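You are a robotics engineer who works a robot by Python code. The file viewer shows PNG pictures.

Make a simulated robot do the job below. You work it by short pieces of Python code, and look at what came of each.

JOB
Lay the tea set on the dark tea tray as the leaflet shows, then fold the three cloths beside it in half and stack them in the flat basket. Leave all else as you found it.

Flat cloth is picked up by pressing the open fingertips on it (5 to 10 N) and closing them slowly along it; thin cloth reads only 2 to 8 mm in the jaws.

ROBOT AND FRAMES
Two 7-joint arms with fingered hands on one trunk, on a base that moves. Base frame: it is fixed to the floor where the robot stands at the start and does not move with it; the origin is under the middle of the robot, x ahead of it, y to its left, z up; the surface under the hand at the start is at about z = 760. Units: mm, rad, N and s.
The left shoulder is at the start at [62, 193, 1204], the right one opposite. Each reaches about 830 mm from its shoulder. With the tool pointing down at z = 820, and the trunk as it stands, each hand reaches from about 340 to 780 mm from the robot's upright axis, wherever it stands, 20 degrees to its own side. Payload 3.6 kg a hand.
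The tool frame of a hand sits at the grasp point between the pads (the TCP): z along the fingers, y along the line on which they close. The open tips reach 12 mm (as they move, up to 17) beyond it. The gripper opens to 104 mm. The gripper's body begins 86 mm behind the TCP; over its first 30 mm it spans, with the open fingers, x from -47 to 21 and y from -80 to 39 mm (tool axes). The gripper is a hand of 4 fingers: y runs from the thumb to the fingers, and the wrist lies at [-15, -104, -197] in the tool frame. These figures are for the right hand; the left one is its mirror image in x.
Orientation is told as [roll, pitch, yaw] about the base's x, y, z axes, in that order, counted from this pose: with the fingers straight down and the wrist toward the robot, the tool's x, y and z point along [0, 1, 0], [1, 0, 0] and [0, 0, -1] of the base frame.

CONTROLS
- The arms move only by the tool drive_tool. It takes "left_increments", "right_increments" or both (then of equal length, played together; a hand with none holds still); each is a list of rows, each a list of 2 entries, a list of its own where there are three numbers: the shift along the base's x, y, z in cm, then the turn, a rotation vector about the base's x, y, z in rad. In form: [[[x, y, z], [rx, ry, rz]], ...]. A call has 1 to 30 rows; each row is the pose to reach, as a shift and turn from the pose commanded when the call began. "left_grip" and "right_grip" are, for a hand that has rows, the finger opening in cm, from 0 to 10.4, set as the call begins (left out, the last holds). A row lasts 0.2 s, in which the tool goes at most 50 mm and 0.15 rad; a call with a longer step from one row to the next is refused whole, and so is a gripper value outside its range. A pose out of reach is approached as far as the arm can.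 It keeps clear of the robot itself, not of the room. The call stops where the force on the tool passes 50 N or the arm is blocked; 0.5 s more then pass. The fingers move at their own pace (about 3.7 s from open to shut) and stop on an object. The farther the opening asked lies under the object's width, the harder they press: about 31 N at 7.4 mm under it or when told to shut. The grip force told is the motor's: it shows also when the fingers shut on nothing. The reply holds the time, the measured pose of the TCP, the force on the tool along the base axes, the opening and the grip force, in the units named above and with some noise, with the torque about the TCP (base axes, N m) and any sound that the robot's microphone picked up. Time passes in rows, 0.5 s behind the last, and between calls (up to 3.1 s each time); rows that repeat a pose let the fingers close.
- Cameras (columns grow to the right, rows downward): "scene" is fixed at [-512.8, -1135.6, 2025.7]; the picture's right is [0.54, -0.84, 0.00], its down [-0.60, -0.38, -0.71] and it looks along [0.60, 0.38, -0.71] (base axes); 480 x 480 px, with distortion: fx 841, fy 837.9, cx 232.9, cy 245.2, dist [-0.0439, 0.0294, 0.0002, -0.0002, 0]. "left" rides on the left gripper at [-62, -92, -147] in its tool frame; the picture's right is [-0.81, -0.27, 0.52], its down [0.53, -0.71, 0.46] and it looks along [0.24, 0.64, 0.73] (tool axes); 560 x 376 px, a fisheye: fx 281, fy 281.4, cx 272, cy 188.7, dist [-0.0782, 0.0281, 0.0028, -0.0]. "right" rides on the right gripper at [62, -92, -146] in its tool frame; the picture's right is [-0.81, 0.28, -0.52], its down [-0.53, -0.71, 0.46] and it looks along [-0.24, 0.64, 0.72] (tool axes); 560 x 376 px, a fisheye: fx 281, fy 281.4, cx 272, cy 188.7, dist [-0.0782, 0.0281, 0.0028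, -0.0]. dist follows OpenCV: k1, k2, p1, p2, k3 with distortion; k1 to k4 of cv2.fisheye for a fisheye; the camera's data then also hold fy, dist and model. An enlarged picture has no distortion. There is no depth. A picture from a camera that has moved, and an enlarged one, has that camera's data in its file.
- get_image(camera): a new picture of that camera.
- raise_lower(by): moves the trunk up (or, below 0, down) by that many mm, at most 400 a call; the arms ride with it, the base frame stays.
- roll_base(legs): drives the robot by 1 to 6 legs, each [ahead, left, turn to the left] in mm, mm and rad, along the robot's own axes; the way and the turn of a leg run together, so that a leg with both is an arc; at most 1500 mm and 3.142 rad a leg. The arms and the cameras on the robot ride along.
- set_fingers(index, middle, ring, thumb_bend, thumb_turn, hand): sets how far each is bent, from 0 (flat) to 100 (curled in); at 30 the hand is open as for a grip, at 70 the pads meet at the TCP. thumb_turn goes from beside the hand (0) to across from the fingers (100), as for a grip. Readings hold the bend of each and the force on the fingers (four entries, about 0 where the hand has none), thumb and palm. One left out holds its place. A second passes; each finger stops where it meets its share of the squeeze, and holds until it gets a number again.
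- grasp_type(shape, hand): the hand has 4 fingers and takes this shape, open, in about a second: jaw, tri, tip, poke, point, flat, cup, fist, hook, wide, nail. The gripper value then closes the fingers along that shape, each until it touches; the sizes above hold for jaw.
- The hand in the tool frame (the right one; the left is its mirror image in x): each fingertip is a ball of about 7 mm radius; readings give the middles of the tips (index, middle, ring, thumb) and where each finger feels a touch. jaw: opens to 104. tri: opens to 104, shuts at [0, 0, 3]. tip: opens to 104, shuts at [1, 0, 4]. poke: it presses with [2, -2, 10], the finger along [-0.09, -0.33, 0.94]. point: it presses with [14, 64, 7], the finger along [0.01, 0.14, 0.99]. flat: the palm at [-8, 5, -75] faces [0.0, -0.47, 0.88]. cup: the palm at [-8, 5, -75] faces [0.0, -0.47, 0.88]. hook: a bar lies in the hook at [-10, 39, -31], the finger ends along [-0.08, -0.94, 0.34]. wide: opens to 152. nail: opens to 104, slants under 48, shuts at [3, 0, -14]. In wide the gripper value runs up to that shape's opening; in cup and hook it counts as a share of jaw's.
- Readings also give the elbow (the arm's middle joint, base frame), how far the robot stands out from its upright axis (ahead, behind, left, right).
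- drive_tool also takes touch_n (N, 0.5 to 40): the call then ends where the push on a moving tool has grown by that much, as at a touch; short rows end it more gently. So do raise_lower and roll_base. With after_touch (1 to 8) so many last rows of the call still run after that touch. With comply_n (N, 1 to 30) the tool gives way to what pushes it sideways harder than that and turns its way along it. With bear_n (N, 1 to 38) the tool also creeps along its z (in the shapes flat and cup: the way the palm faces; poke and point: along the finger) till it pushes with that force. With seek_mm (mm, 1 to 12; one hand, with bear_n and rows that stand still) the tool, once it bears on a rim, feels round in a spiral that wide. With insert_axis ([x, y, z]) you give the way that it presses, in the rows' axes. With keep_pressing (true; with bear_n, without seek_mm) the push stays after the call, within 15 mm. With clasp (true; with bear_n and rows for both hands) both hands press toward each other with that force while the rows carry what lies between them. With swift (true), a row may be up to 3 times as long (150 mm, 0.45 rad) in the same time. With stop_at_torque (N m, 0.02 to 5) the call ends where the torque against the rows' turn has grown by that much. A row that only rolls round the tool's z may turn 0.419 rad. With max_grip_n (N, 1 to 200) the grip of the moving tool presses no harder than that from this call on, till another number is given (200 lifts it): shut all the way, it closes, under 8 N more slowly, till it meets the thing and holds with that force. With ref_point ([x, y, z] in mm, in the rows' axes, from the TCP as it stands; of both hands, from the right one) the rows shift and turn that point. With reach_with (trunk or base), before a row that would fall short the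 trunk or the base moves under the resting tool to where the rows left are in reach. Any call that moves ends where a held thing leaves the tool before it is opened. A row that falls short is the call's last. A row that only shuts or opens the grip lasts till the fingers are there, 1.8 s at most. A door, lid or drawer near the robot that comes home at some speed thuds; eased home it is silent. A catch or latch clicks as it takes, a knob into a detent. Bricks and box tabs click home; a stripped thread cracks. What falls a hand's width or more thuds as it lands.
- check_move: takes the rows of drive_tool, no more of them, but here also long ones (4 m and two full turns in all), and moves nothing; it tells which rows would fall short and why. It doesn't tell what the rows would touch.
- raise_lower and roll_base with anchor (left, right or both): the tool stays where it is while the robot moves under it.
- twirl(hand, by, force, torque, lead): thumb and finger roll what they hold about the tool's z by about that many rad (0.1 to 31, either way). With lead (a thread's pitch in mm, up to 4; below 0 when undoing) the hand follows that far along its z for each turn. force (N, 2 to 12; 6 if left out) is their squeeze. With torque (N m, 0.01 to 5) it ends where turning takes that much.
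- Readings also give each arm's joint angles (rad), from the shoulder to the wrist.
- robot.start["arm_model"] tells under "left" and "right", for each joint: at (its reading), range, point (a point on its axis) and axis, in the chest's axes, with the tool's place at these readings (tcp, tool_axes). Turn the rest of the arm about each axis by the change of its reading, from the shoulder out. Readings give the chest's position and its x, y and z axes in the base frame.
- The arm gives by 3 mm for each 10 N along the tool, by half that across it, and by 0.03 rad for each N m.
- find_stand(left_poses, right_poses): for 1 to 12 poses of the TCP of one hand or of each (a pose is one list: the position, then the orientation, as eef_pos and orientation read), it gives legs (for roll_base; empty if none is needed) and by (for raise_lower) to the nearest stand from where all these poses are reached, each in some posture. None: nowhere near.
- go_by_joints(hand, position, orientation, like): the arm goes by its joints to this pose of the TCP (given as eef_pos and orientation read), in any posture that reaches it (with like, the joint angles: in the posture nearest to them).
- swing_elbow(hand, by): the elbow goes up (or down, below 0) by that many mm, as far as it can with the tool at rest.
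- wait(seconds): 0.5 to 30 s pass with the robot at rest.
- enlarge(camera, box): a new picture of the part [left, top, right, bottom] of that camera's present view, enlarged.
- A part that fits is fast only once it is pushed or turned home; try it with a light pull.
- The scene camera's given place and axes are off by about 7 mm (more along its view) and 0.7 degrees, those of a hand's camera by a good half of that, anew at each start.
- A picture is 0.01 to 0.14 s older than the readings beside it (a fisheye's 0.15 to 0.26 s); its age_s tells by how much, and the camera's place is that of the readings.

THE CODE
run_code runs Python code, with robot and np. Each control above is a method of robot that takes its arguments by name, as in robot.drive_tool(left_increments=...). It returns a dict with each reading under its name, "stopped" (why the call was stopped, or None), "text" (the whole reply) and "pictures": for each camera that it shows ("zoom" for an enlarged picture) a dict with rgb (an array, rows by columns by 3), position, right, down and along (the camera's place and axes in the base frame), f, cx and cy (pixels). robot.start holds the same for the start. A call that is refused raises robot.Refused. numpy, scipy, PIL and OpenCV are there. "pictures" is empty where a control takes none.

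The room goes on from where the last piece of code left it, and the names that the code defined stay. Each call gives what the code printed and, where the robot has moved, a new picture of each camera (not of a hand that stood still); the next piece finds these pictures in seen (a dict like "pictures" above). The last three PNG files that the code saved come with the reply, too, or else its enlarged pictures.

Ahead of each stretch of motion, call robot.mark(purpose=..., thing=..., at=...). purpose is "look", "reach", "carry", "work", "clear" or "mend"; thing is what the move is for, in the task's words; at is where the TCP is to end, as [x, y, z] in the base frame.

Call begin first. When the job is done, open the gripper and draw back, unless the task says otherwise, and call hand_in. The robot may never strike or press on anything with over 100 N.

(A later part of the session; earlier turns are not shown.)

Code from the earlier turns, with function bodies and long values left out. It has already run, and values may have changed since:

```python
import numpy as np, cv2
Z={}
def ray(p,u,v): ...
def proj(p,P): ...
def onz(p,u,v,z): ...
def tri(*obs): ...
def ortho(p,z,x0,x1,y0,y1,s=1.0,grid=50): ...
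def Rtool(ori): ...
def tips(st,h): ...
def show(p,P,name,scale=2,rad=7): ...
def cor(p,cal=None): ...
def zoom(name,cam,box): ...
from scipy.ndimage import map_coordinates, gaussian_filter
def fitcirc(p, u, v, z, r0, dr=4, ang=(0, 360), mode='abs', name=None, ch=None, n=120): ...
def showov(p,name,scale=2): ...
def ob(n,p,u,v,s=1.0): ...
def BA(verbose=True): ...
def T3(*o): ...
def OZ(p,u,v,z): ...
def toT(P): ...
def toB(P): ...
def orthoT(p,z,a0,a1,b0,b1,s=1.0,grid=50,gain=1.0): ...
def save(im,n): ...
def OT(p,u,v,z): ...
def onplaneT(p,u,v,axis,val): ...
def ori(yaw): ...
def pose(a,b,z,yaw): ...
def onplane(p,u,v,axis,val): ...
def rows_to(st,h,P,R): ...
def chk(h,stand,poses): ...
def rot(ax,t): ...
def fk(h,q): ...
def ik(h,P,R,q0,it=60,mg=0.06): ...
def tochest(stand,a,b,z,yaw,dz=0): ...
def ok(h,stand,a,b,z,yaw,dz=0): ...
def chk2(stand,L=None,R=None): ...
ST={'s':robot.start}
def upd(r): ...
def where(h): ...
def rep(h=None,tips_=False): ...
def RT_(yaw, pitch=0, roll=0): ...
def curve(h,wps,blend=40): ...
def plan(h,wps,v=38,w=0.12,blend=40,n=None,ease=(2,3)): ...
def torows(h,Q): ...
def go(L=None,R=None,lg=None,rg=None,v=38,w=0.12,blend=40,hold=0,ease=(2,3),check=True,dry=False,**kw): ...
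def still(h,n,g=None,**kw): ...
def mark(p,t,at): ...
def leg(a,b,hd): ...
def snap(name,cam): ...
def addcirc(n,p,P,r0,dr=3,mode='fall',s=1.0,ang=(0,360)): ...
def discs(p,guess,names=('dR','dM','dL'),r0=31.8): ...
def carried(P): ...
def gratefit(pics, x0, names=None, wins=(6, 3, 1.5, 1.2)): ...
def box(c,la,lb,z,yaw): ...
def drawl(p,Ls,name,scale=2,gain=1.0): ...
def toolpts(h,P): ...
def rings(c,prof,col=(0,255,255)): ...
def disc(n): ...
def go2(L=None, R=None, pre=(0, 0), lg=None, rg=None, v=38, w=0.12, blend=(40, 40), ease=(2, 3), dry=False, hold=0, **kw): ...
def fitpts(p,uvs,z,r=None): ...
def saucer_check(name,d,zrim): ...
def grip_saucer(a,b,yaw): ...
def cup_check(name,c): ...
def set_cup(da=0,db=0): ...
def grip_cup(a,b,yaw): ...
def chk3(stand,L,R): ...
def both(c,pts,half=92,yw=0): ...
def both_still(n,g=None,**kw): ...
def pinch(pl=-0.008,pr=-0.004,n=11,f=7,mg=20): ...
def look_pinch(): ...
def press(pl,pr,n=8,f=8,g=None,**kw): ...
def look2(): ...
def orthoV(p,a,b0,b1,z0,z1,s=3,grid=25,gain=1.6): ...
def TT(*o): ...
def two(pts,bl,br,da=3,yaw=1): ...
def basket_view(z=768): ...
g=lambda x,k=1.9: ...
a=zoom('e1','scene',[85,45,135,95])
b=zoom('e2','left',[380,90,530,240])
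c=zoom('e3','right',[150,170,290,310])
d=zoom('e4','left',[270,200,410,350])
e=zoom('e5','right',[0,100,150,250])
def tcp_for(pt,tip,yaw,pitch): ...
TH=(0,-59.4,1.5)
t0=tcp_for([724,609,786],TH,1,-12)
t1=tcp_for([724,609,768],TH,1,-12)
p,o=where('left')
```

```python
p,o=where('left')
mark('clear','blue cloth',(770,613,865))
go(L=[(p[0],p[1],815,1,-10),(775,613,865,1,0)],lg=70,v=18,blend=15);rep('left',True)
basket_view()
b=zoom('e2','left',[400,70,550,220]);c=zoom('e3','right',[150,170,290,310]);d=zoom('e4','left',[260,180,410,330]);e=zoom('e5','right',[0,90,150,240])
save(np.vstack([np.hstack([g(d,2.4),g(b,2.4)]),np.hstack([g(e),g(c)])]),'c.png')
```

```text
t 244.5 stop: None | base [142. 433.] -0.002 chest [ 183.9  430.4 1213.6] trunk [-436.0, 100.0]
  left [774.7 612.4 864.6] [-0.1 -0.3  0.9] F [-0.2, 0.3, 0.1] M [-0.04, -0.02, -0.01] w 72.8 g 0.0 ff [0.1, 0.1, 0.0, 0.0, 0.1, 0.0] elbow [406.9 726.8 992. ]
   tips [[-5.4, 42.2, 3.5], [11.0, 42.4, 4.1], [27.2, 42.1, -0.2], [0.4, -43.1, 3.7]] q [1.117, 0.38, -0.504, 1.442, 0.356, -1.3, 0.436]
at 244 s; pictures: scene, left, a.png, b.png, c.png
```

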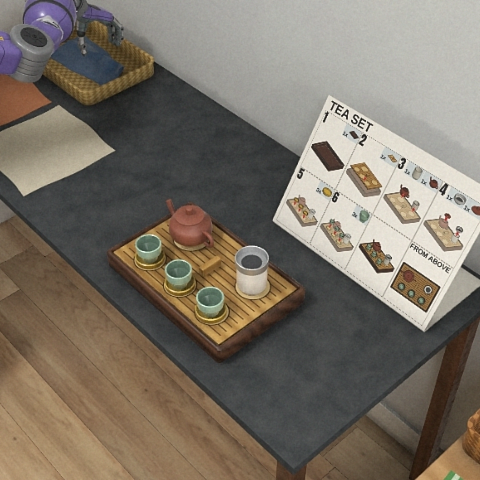

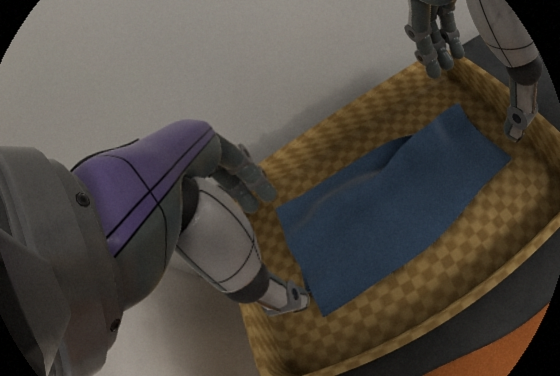

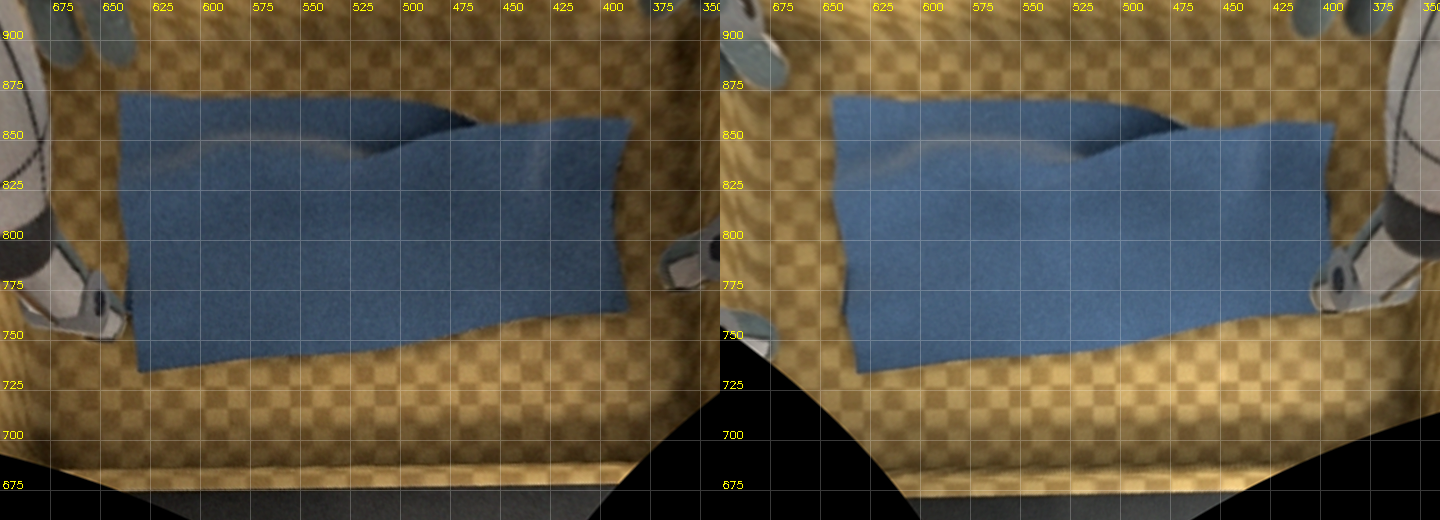

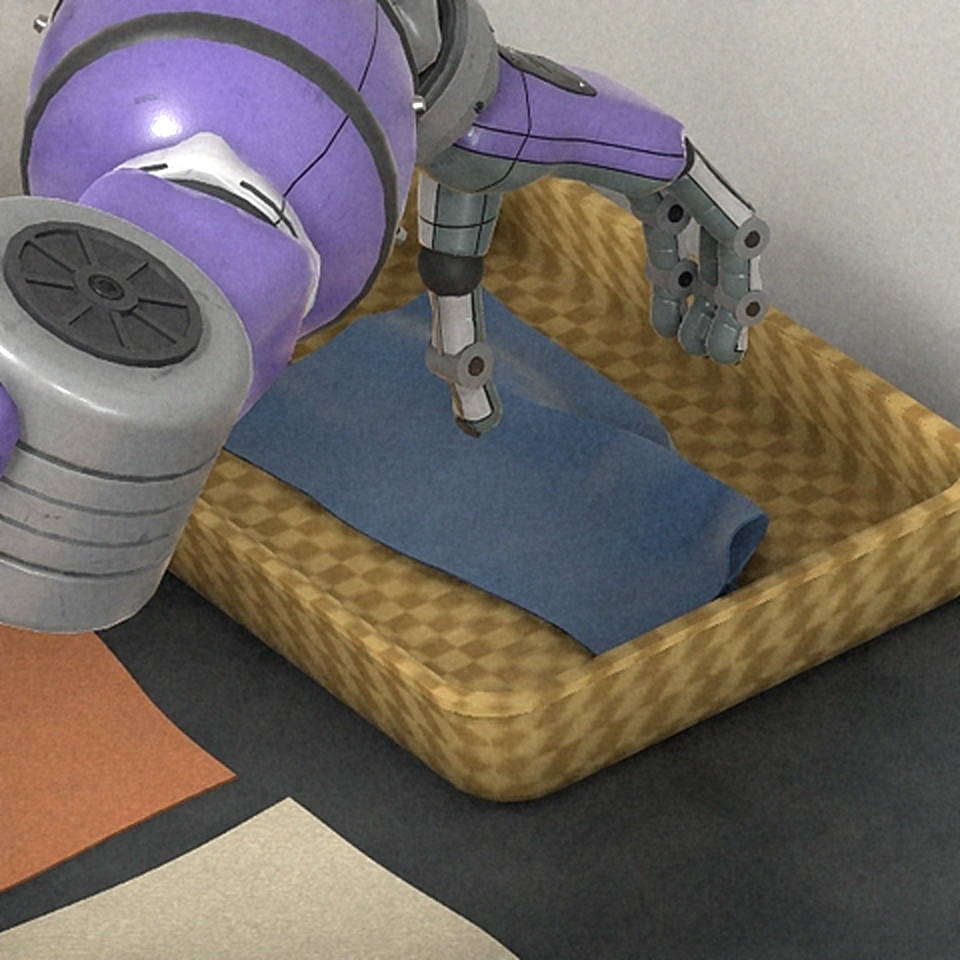

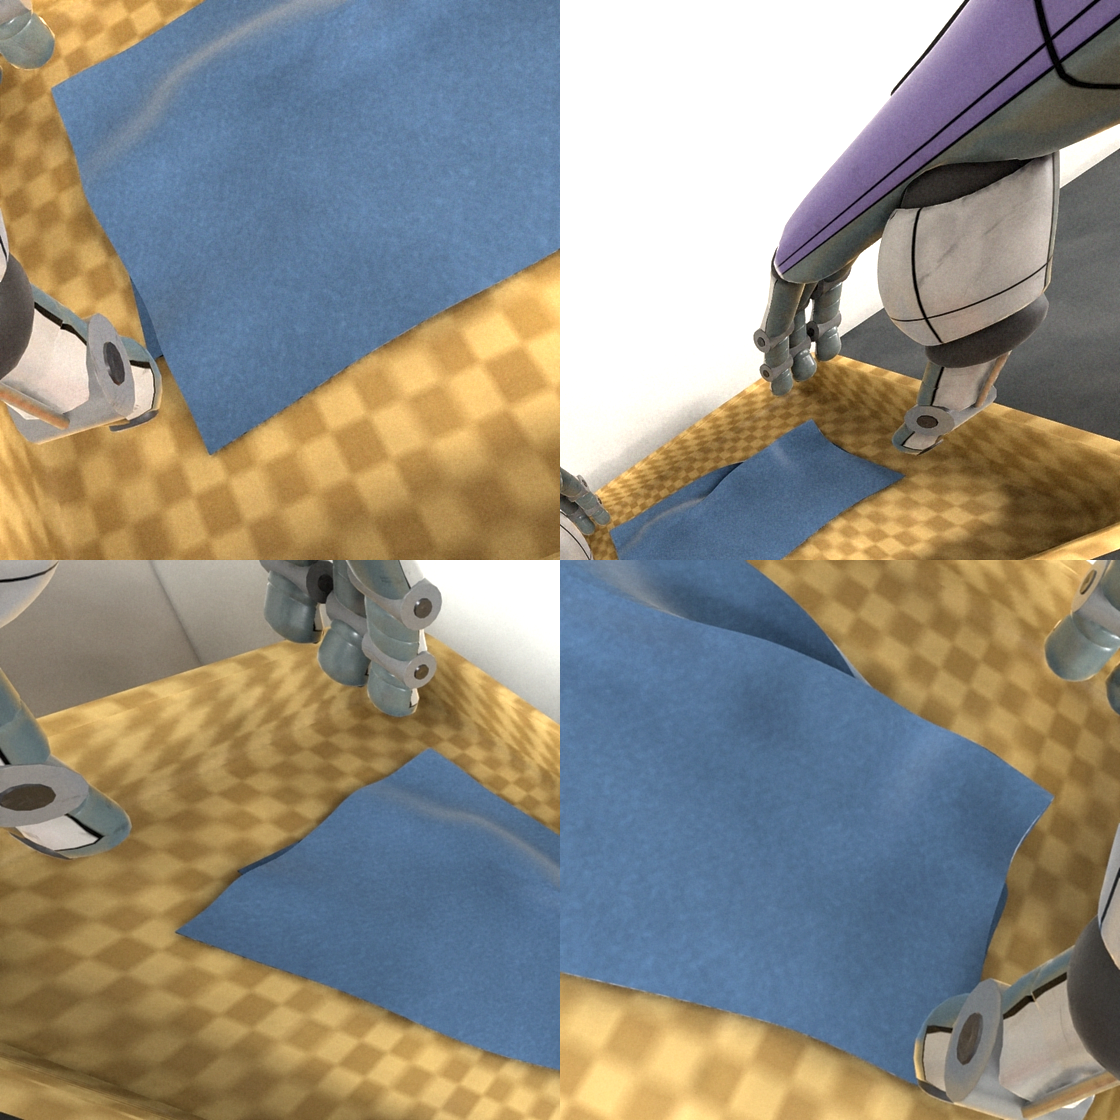

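```python
mark('reach','cream cloth',(513,192,772))
go2(L=[(560,385,862,0,0),(513,376,815,0,-0.7),(513,376,782,0,-0.7)],R=[(575,201,862,0,0),(513,192,815,0,-0.7),(513,192,782,0,-0.7)],blend=([50,20],[50,20]),v=36);rep(None,True)
r=press(0,0,n=7,f=8)
p=snap('lfull','left');q=snap('rfull','right')
save(np.hstack([orthoT(p,763,370,670,135,435,2,25,1.3),orthoT(q,763,370,670,135,435,2,25,1.3)]),'a.png')
```

```text
t 247.8 stop: None | base [142. 433.] -0.002 chest [ 183.9  430.5 1213.3] trunk [-436.0, 100.0]
  left [513.3 377.1 781.2] [ 0.3 -0.5  0.1] F [-0.5, -0.1, 0.2] M [0.02, -0.05, 0.03] w 72.8 g 0.2 ff [0.0, 0.0, 0.0, 0.0, 0.0, 0.0] elbow [297.9 649.3 908. ]
   tips [[-5.4, 42.2, 3.5], [11.0, 42.4, 4.1], [27.2, 42.1, -0.2], [0.4, -43.1, 3.7]] q [0.709, 0.168, -1.114, 1.953, -0.271, -1.634, 1.079]
  right [512.6 192.  782.1] [-0.1 -0.9 -0.1] F [0.2, 0.2, 0.6] M [-0.04, 0.07, -0.02] w 69.3 g 0.1 ff [0.1, 0.0, 0.0, 0.0, 0.1, 0.1] elbow [ 270.3  -48.4 1098. ]
   tips [[6.4, 41.7, 4.0], [-12.0, 41.8, 4.2], [-27.4, 42.3, 0.5], [0.0, -43.0, 3.6]] q [0.922, 1.248, -1.3, 2.258, 0.096, -1.012, 1.438]
t 249.7 stop: None | base [142. 433.] -0.002 chest [ 183.3  430.7 1213.4] trunk [-436.0, 100.0]
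  left [513.2 376.4 772.8] [ 0.2 -0.5 -0.1] F [-1.0, -0.6, 7.6] M [0.11, 0.05, 0.04] w 62.1 g 1.2 ff [0.0, 0.1, 0.1, 0.0, 0.1, 0.0] elbow [295.4 650.7 907. ]
   tips [[-6.1, 33.6, 4.1], [10.8, 37.9, 4.1], [26.7, 32.0, 0.1], [-0.5, -39.8, 2.9]] q [0.698, 0.168, -1.114, 1.929, -0.276, -1.604, 1.087]
  right [513.3 192.8 772.6] [-0.1 -0.6  0.1] F [1.2, -0.5, 8.3] M [0.1, 0.44, 0.01] w 72.2 g 0.1 ff [0.1, 0.0, 0.1, 0.0, 0.0, 0.0] elbow [ 271.7  -46.  1092. ]
   tips [[6.4, 41.7, 4.0], [-12.0, 41.8, 4.2], [-27.4, 42.3, 0.5], [0.0, -43.0, 3.6]] q [0.909, 1.227, -1.302, 2.227, 0.087, -1.0, 1.436]
left mean [-0.91, 0.14, 5.35] centre of push ahead mm -10.3
right mean [0.47, -0.28, 4.4] centre of push ahead mm -54.3
at 250 s; pictures: scene, right, left, a.png
```

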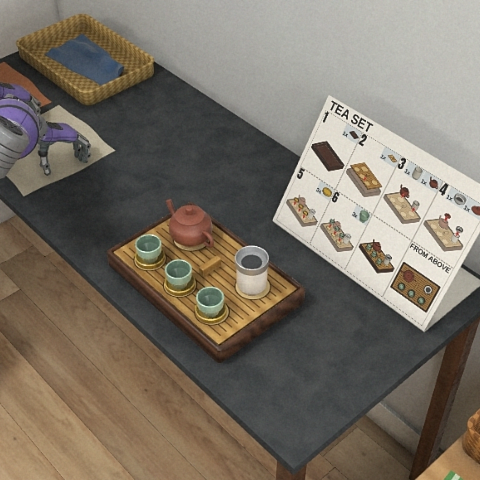

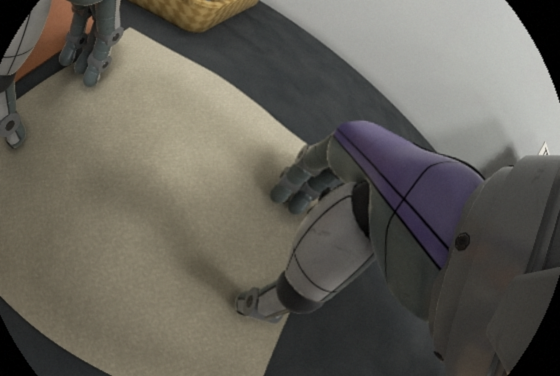

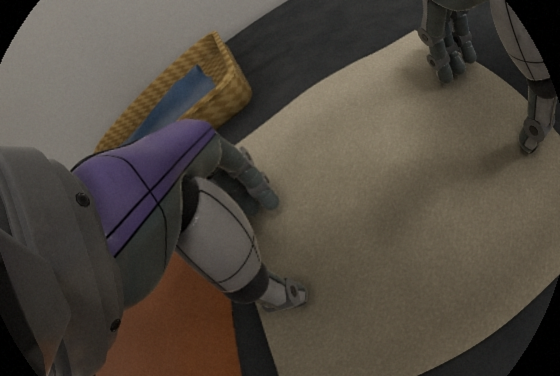

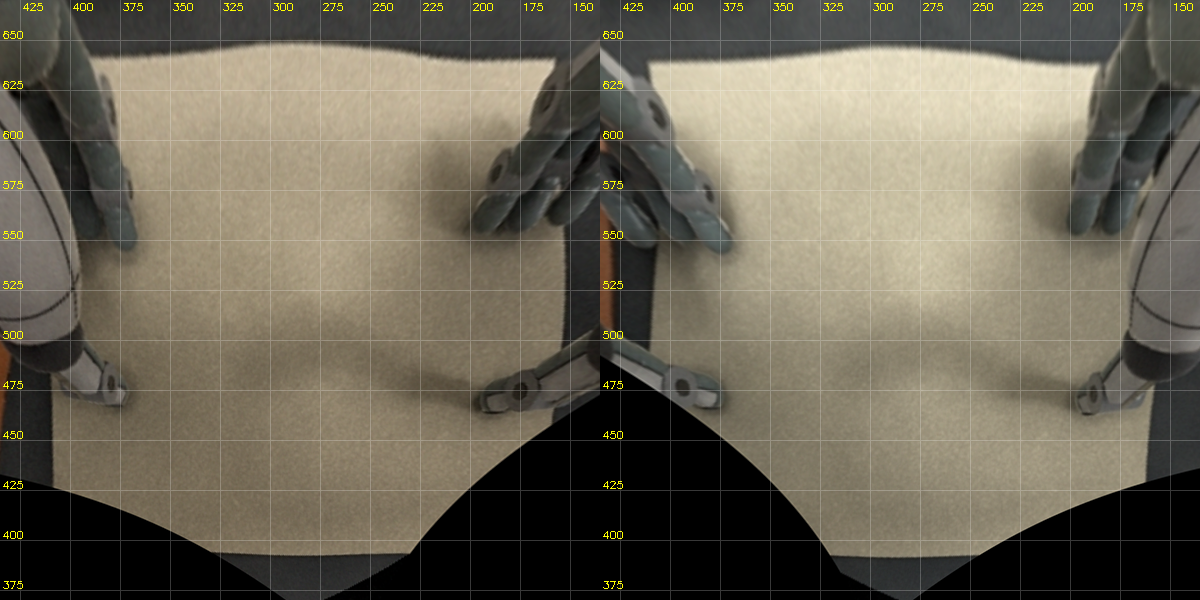

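```python
def edge_profile(cam,a0,b_list,z=763,half=14):
    out=[]
    for bc in b_list:
        p=snap('tmp',cam);u,v=proj(cor(p),toB([a0,bc,z]))[0]
        u=np.clip(u,47,513);v=np.clip(v,47,329)
        q=zoom('tmpz',cam,[int(u-46),int(v-46),int(u+46),int(v+46)]);c=cor(q)
        bs=np.arange(bc-32,bc+32,0.2);As=np.arange(a0-half,a0+half,0.05)
        A,Bb=np.meshgrid(As,bs);uv=proj(c,toB(np.stack([A.ravel(),Bb.ravel(),np.full(A.size,z)],1)))
        im=gaussian_filter(q['rgb'].astype(float).mean(2),0.8)
        I=map_coordinates(im,[uv[:,1],uv[:,0]],order=3,mode='constant',cval=np.nan).reshape(A.shape)
        gr=np.abs(np.gradient(I,axis=1));e=[]
        for row in gr:
            if np.isnan(row).any(): e.append(np.nan);continue
            k=row.argmax();w=row[max(k-25,0):k+26]**2;e.append((As[max(k-25,0):k+26]*w).sum()/w.sum())
        out.append((bs,np.array(e)))
    return out
E=edge_profile('right',643,[235,285,335,380])
from scipy.ndimage import gaussian_filter1d
W=1400;im=np.full((700,W,3),255,np.uint8)
for (bs,e),col in zip(E,[(255,0,0),(0,150,0),(0,0,255),(200,0,200)]):
    k=~np.isnan(e);bs=bs[k];e=e[k]
    if len(e)<30: continue
    sl=gaussian_filter1d(e,5,order=1,mode='nearest')/0.2
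    for b_,s_,e_ in zip(bs,sl,e):
        x=int((b_-160)*5.4);cv2.circle(im,(x,int(np.clip(480-s_*900,0,699))),1,col,-1);cv2.circle(im,(x,int(np.clip(200-(e_-640)*15,0,699))),1,col,-1)
for b_ in range(160,420,10): cv2.line(im,(int((b_-160)*5.4),0),(int((b_-160)*5.4),699),(220,220,220),1);cv2.putText(im,str(b_),(int((b_-160)*5.4),12),0,.35,(0,0,0),1)
save(im,'a.png');save(Z['tmpz']['rgb'],'b.png')
```

```text
at 250 s; pictures: a.png, b.png
```

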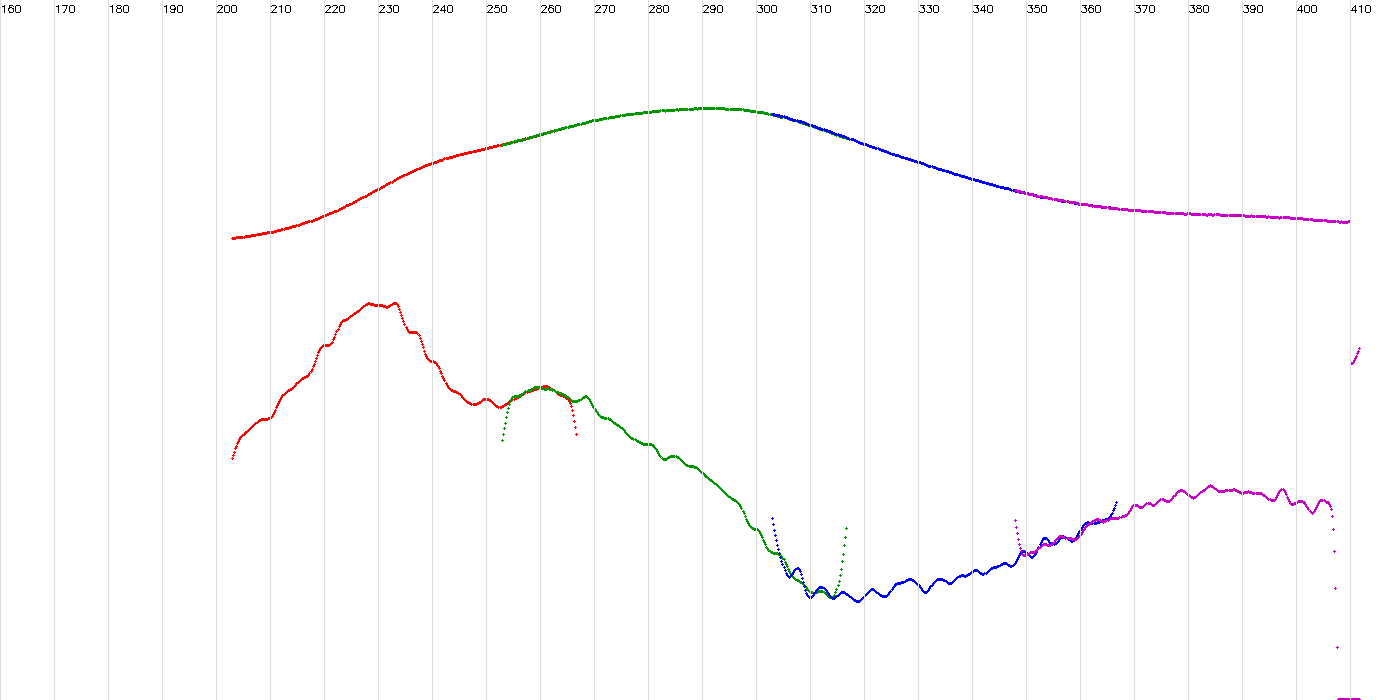

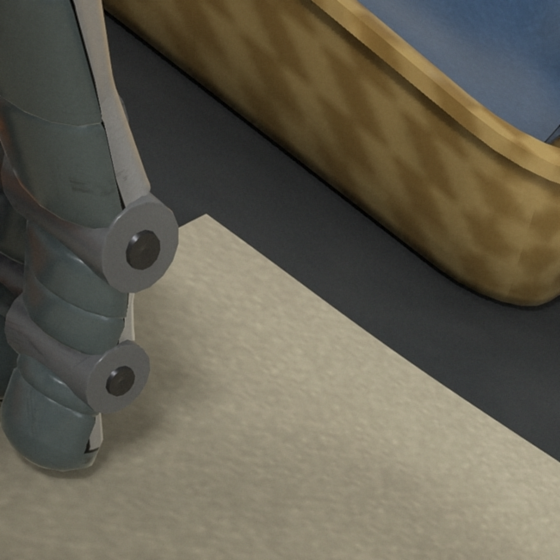

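```python
mark('work','cream cloth',(513,192,772))
r=press(0.002,0.011,n=5,f=8,g=77)
```

```text
t 251.2 stop: None | base [141.9 433. ] -0.002 chest [ 182.7  430.8 1213.4] trunk [-436.0, 100.0]
  left [513.6 376.7 772. ] [ 0.3 -1.   0.1] F [-1.0, 0.4, 7.0] M [0.03, -0.17, 0.04] w 78.9 g 7.3 ff [0.0, 0.0, 0.0, 0.0, 0.1, 0.0] elbow [294.5 650.4 907. ]
   tips [[-6.1, 44.5, 4.4], [10.1, 46.3, 3.8], [26.9, 46.2, 0.0], [-0.2, -50.8, 2.2]] q [0.698, 0.169, -1.117, 1.925, -0.284, -1.597, 1.091]
  right [512.9 192.7 772. ] [ 0.2 -0.8  0.1] F [-2.3, 0.9, 9.3] M [-0.15, -0.05, -0.09] w 77.7 g 0.0 ff [0.0, 0.0, 0.0, 0.0, 0.1, 0.0] elbow [ 270.7  -46.2 1092. ]
   tips [[5.9, 45.1, 3.5], [-10.2, 45.6, 3.9], [-28.1, 46.0, -0.1], [1.1, -49.4, 3.8]] q [0.906, 1.23, -1.3, 2.222, 0.082, -0.988, 1.442]
left mean [0.23, -0.59, 6.78] centre of push ahead mm 22.2
right mean [0.0, -0.19, 7.85] centre of push ahead mm 9.6
at 251 s; pictures: scene, right, left
```

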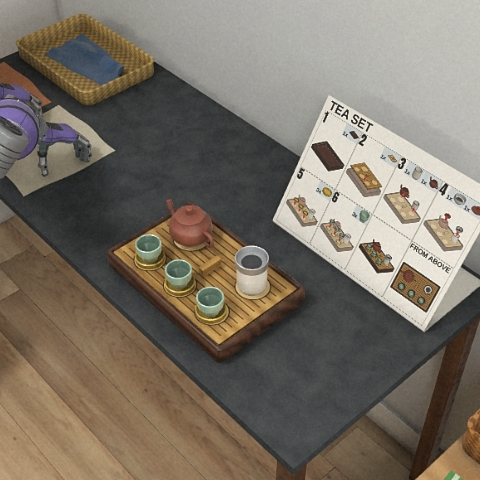

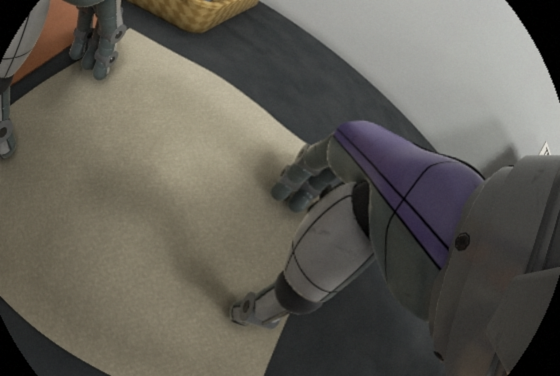

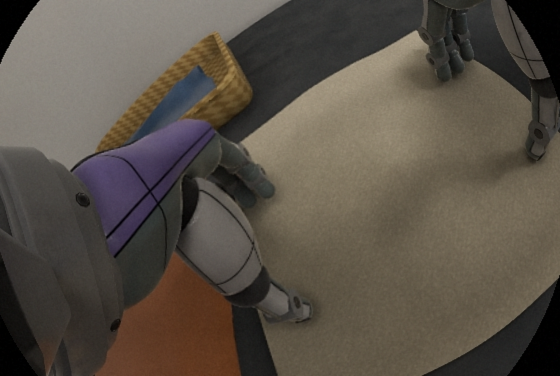

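```python
rep(tips_=True)
look2()
```

```text
t 251.2 stop: None | base [141.9 433. ] -0.002 chest [ 182.7  430.8 1213.4] trunk [-436.0, 100.0]
  left [513.6 376.7 772. ] [ 0.3 -1.   0.1] F [-1.0, 0.4, 7.0] M [0.03, -0.17, 0.04] w 78.9 g 7.3 ff [0.0, 0.0, 0.0, 0.0, 0.1, 0.0] elbow [294.5 650.4 907. ]
   tips [[-6.1, 44.5, 4.4], [10.1, 46.3, 3.8], [26.9, 46.2, 0.0], [-0.2, -50.8, 2.2]] q [0.698, 0.169, -1.117, 1.925, -0.284, -1.597, 1.091]
  right [512.9 192.7 772. ] [ 0.2 -0.8  0.1] F [-2.3, 0.9, 9.3] M [-0.15, -0.05, -0.09] w 77.7 g 0.0 ff [0.0, 0.0, 0.0, 0.0, 0.1, 0.0] elbow [ 270.7  -46.2 1092. ]
   tips [[5.9, 45.1, 3.5], [-10.2, 45.6, 3.9], [-28.1, 46.0, -0.1], [1.1, -49.4, 3.8]] q [0.906, 1.23, -1.3, 2.222, 0.082, -0.988, 1.442]
at 251 s; pictures: b.png
```

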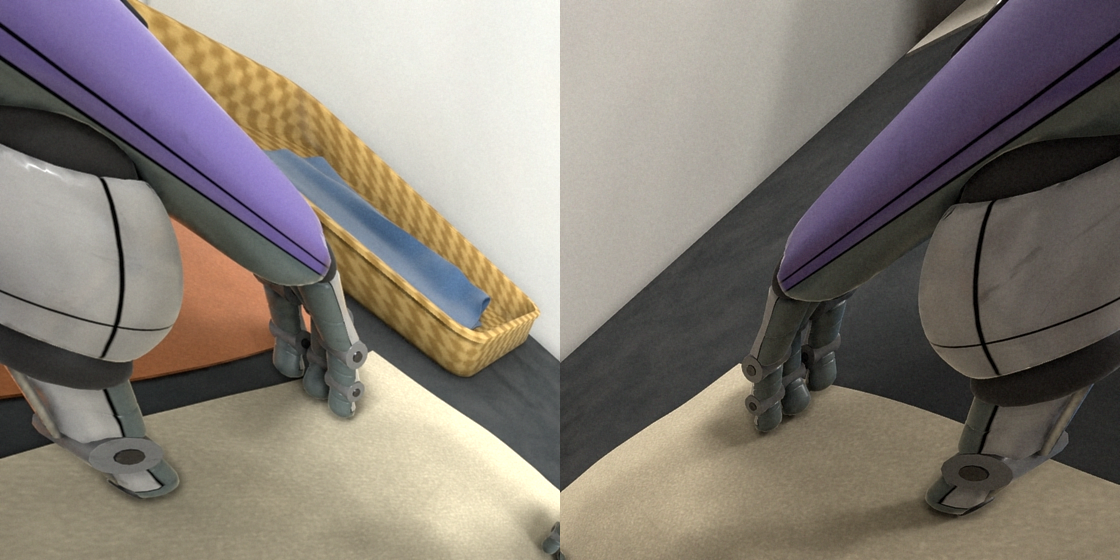

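```python
r=press(0,0,n=12,f=7.5,g=0)
print(r['text'][:300])
p,q=look2()
save(np.hstack([orthoT(p,763,360,680,130,450,2,25,1.5),orthoT(q,763,360,680,130,450,2,25,1.5)]),'a.png')
```

```text
t 254.6 stop: stopped in row 4 (left hand): the held thing left the tool; the commanded pose is now the measured one | base [141.9 433. ] -0.002 chest [ 183.6  430.4 1213.2] trunk [-436.0, 100.0]
  left [514.8 376.2 773.4] [ 0.  -1.1 -0.1] F [0.3, -0.5, 3.1] M [0.03, -0.07, 0.01] w 0.0 g 11.4 ff [0.0, 0.0, 0.0, 0.1, 0.0, 0.1] elbow [294.5 650.4 907. ]
   tips [[-6.3, 11.1, 5.2], [11.0, 4.5, 4.0], [27.5, 0.1, 0.3], [0.5, -1.0, 3.0]] q [0.696, 0.171, -1.114, 1.932, -0.284, -1.595, 1.087]
  right [515.  192.3 773.3] [ 0.3 -0.6  0.2] F [0.1, -0.6, 3.8] M [-0.06, 0.02, -0.03] w 8.1 g 30.9 ff [0.0, 0.1, 0.0, 0.0, 0.1, 0.1] elbow [ 270.7  -46.2 1093. ]
   tips [[4.6, -6.8, 0.1], [-10.5, 11.3, 1.1], [-27.5, 5.1, 1.4], [-4.1, 2.3, -4.6]] q [0.909, 1.232, -1.295, 2.224, 0.094, -0.988, 1.431]
left mean [3.89, -1.66, 7.31] centre of push ahead mm 19.1
right mean [-0.29, 0.2, 5.63] centre of push ahead mm -0.8
time_s: 254.6
left_eef_pos: [597.6, 222.3, 773.4]
left_orientation: [0.0, -0.019, -0.276]
left_wrist_force: [0.3, -0.5, 3.1]
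left_mean force: [3.89, -1.66, 7.31]
left_torque: [0.03, -0.07, 0.01]
left_gripper_width: 0.0
left_gripper_force: 11.4
left_shape: jaw
left_bend: [66.0, 71.0, 72.0, 70.0, 100.
at 255 s; pictures: scene, right, left, b.png, a.png
```

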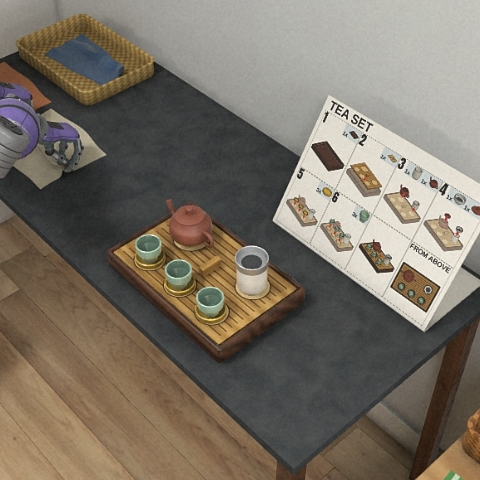

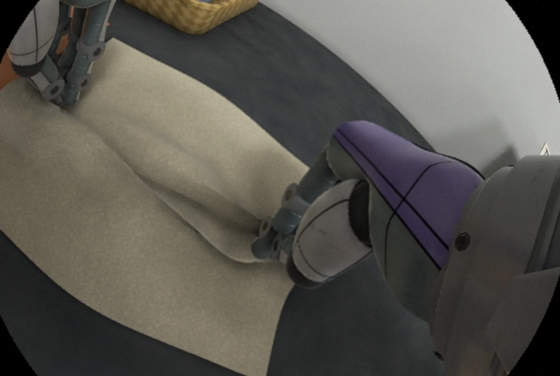

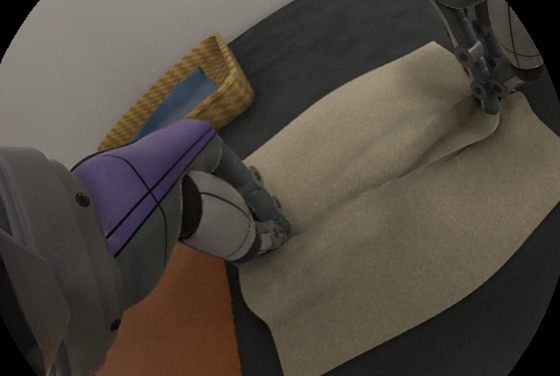

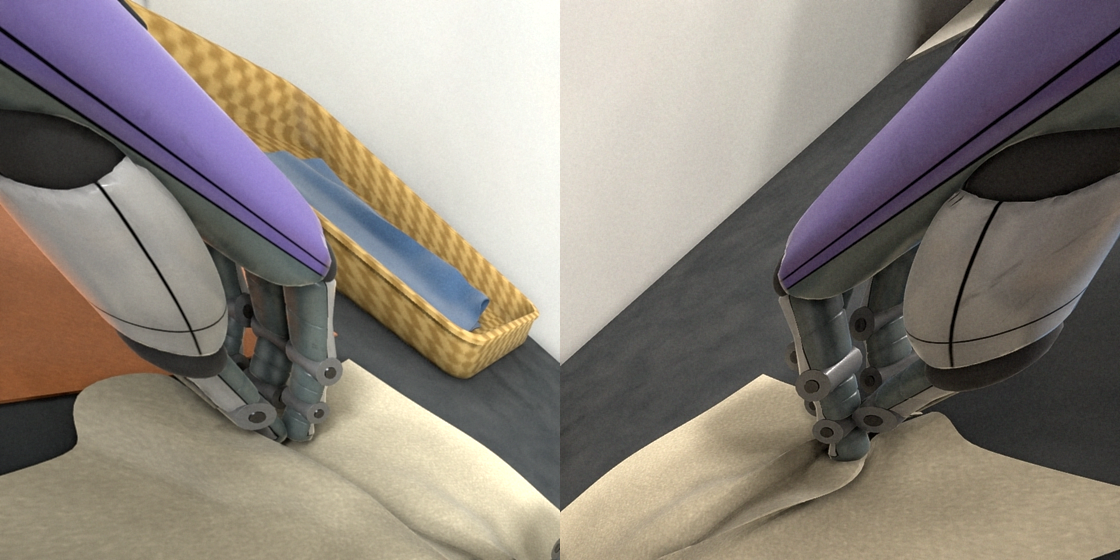

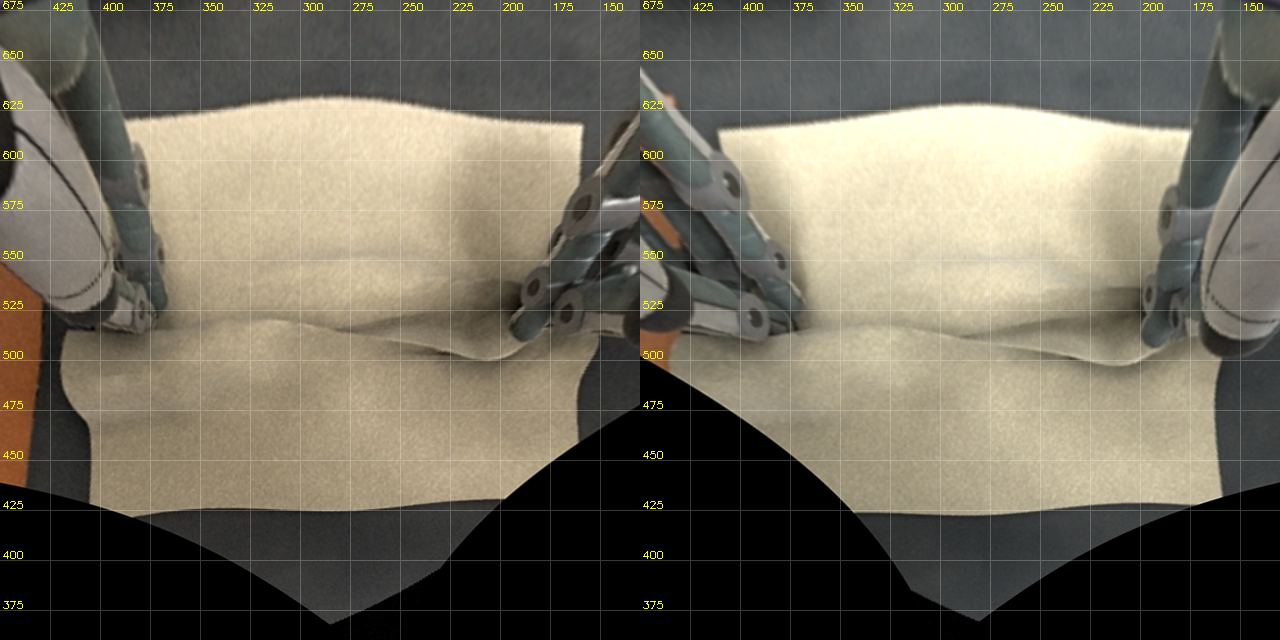

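```python
b=zoom('t2','right',[0,40,110,150]);c=zoom('t3','left',[440,50,550,160]);d=zoom('t4','left',[200,160,340,330]);e=zoom('t5','right',[200,170,330,310])
def gg(x,k=1.7): return np.clip(x['rgb']*k,0,255).astype(np.uint8)
save(np.hstack([gg(b),gg(c)]),'a.png')
print(d['rgb'].shape,e['rgb'].shape)
save(np.hstack([cv2.resize(gg(d,2.2),(560,680)),cv2.resize(gg(e),(630,680))]),'b.png')
```

```text
(560, 560, 3) (560, 560, 3)
at 258 s; pictures: a.png, b.png
```

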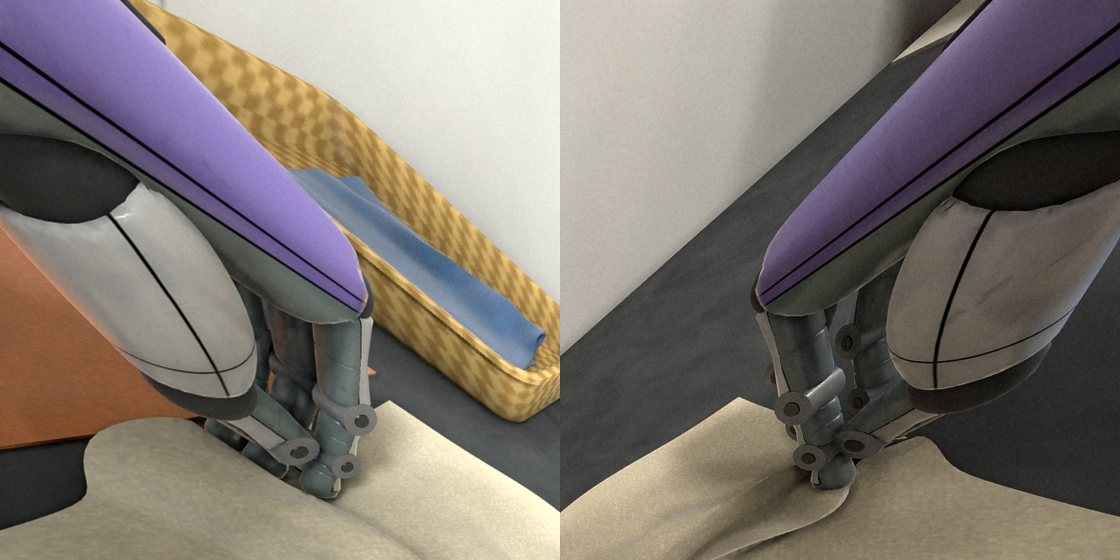

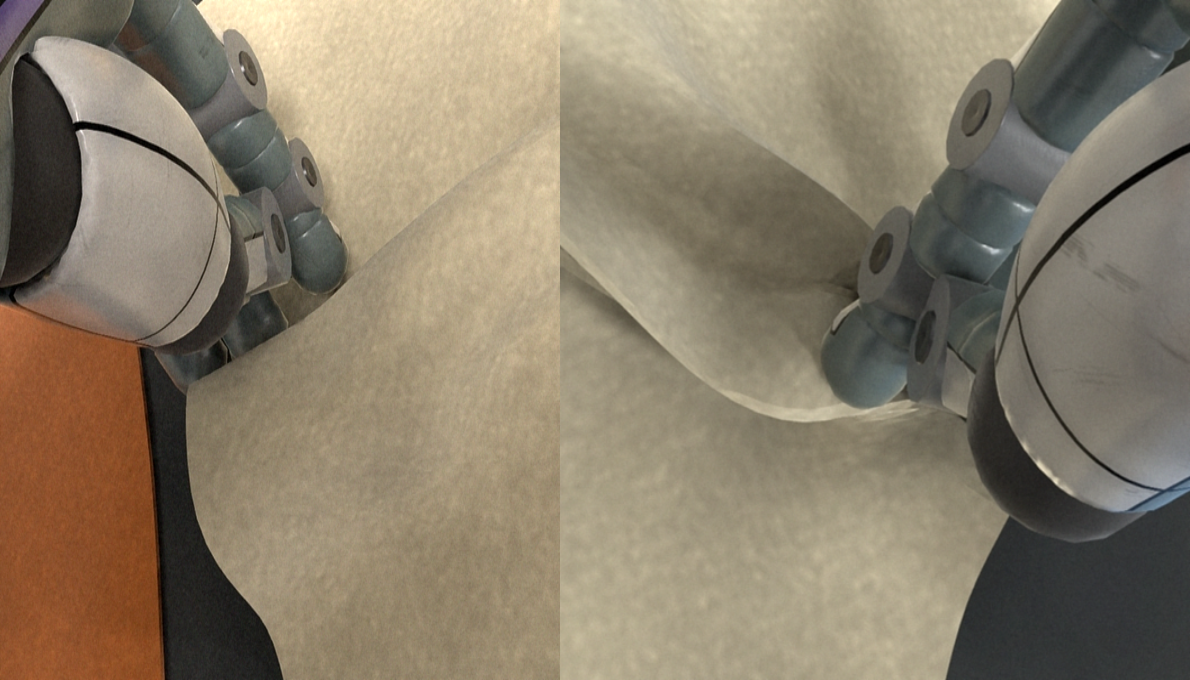

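```python
def orthoB(p,b,a0,a1,z0,z1,s=4,grid=25,gain=1.7):
    q=cor(p);zs=z1-np.arange(int((z1-z0)*s))/s;as_=a0+np.arange(int((a1-a0)*s))/s
    Zz,Aa=np.meshgrid(zs,as_,indexing='ij');P=toB(np.stack([Aa.ravel(),np.full(Zz.size,b),Zz.ravel()],1))
    uv=proj(q,P).astype(np.float32);im=cv2.remap(np.ascontiguousarray(p['rgb']),uv[:,0].reshape(Zz.shape),uv[:,1].reshape(Zz.shape),cv2.INTER_CUBIC)
    im=np.clip(im*float(gain),0,255).astype(np.uint8);ov=im.copy()
    for z in range(int(np.ceil(z0/grid))*grid,int(z1),grid):
        r=int((z1-z)*s);cv2.line(ov,(0,r),(im.shape[1],r),(255,255,255),1)
        for i in(im,ov):cv2.putText(i,str(z),(2,r-2),0,0.35,(255,255,0),1)
    for a in range(int(np.ceil(a0/grid))*grid,int(a1),grid):
        c=int((a-a0)*s);cv2.line(ov,(c,0),(c,im.shape[0]),(255,255,255),1)
        for i in(im,ov):cv2.putText(i,str(a),(c+2,10),0,0.35,(255,255,0),1)
    return cv2.addWeighted(im,.8,ov,.2,0)
p=snap('lfull','left');q=snap('rfull','right')
b=zoom('t2','right',[0,0,200,200]);c=zoom('t3','left',[370,0,560,190])
save(np.vstack([orthoB(b,408,400,640,745,820),orthoB(p,408,400,640,745,820),orthoB(c,162,400,640,745,820),orthoB(q,162,400,640,745,820)]),'a.png')
print(p.keys())
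```

```text
dict_keys(['position', 'right', 'down', 'along', 'f', 'cx', 'cy', 'fy', 'dist', 'model', 'age_s', 'rgb', 'cam'])
at 260 s; pictures: a.png
```

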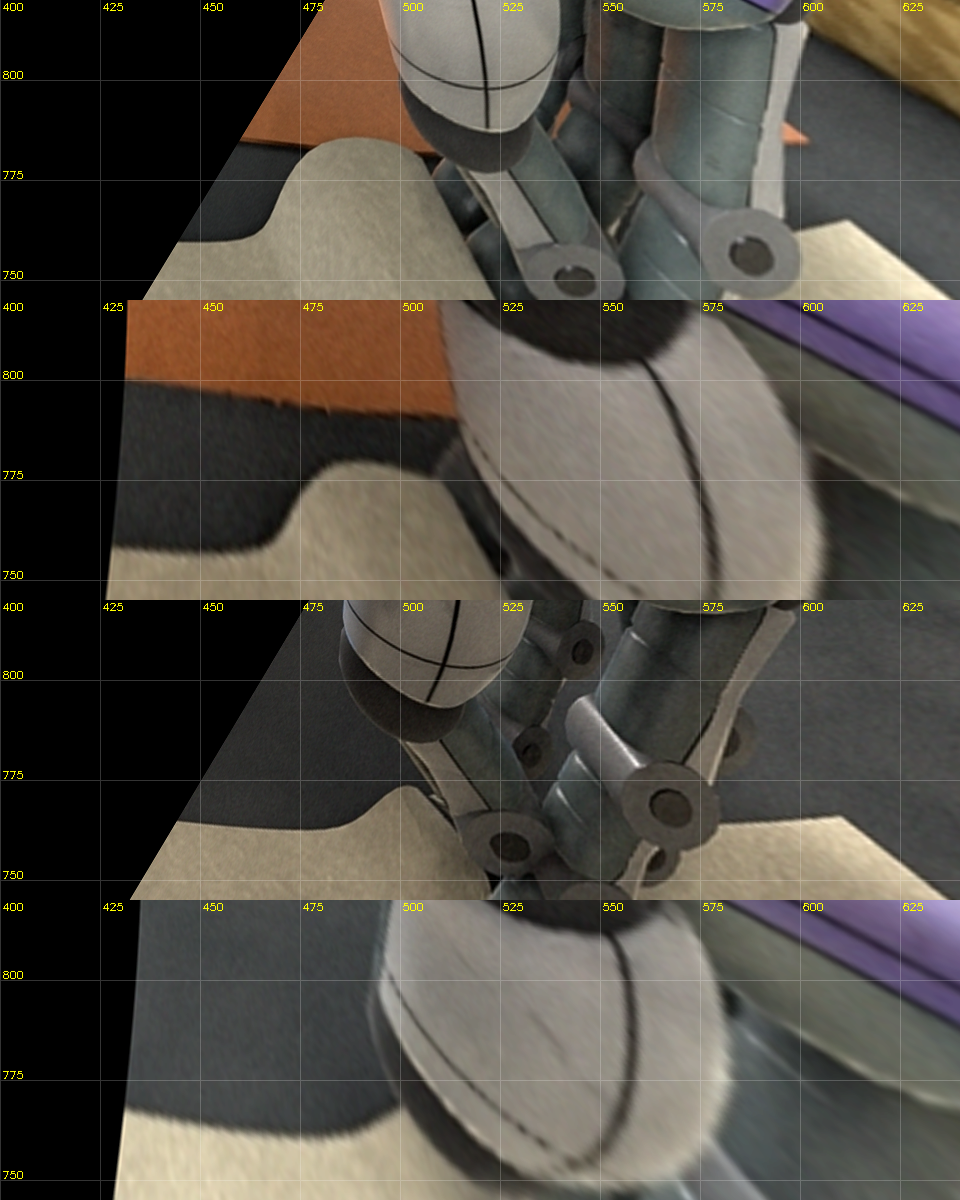

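```python
mark('work','cream cloth',(515,285,793))
r=go(L=[(515,376,793,0,-1)],R=[(515,192.5,793,0,-0.6)],v=7,hold=1);rep(tips_=True)
p,q=look2()
save(np.hstack([orthoT(p,763,360,680,130,450,2,25,1.5),orthoT(q,763,360,680,130,450,2,25,1.5)]),'a.png')
```

```text
t 261.8 stop: None | base [142. 433.] -0.002 chest [ 184.   430.4 1213.3] trunk [-436.0, 100.0]
  left [515.6 376.4 791.9] [ 0.1 -1.  -0.1] F [-0.4, 0.0, -0.3] M [-0.01, -0.08, 0.01] w 0.0 g 3.3 ff [0.1, 0.0, 0.1, 0.1, 0.1, 0.0] elbow [298.4 647.4 908. ]
   tips [[-10.0, 5.9, 4.8], [11.1, -1.9, 2.8], [27.3, 2.9, 0.0], [1.2, 5.7, -3.8]] q [0.709, 0.159, -1.1, 1.977, -0.274, -1.653, 1.058]
  right [514.3 192.7 791.5] [ 0.3 -0.5  0.2] F [0.3, 0.3, 0.4] M [-0.04, 0.06, -0.04] w 1.7 g 31.1 ff [0.0, 0.1, 0.1, 0.0, 0.0, 0.0] elbow [ 269.9  -50.6 1102. ]
   tips [[5.1, -8.2, 0.4], [-11.7, 9.9, 2.2], [-27.6, -0.1, 0.7], [-3.8, 2.7, -3.7]] q [0.929, 1.262, -1.278, 2.278, 0.141, -1.018, 1.412]
at 262 s; pictures: scene, right, left, b.png, a.png
```

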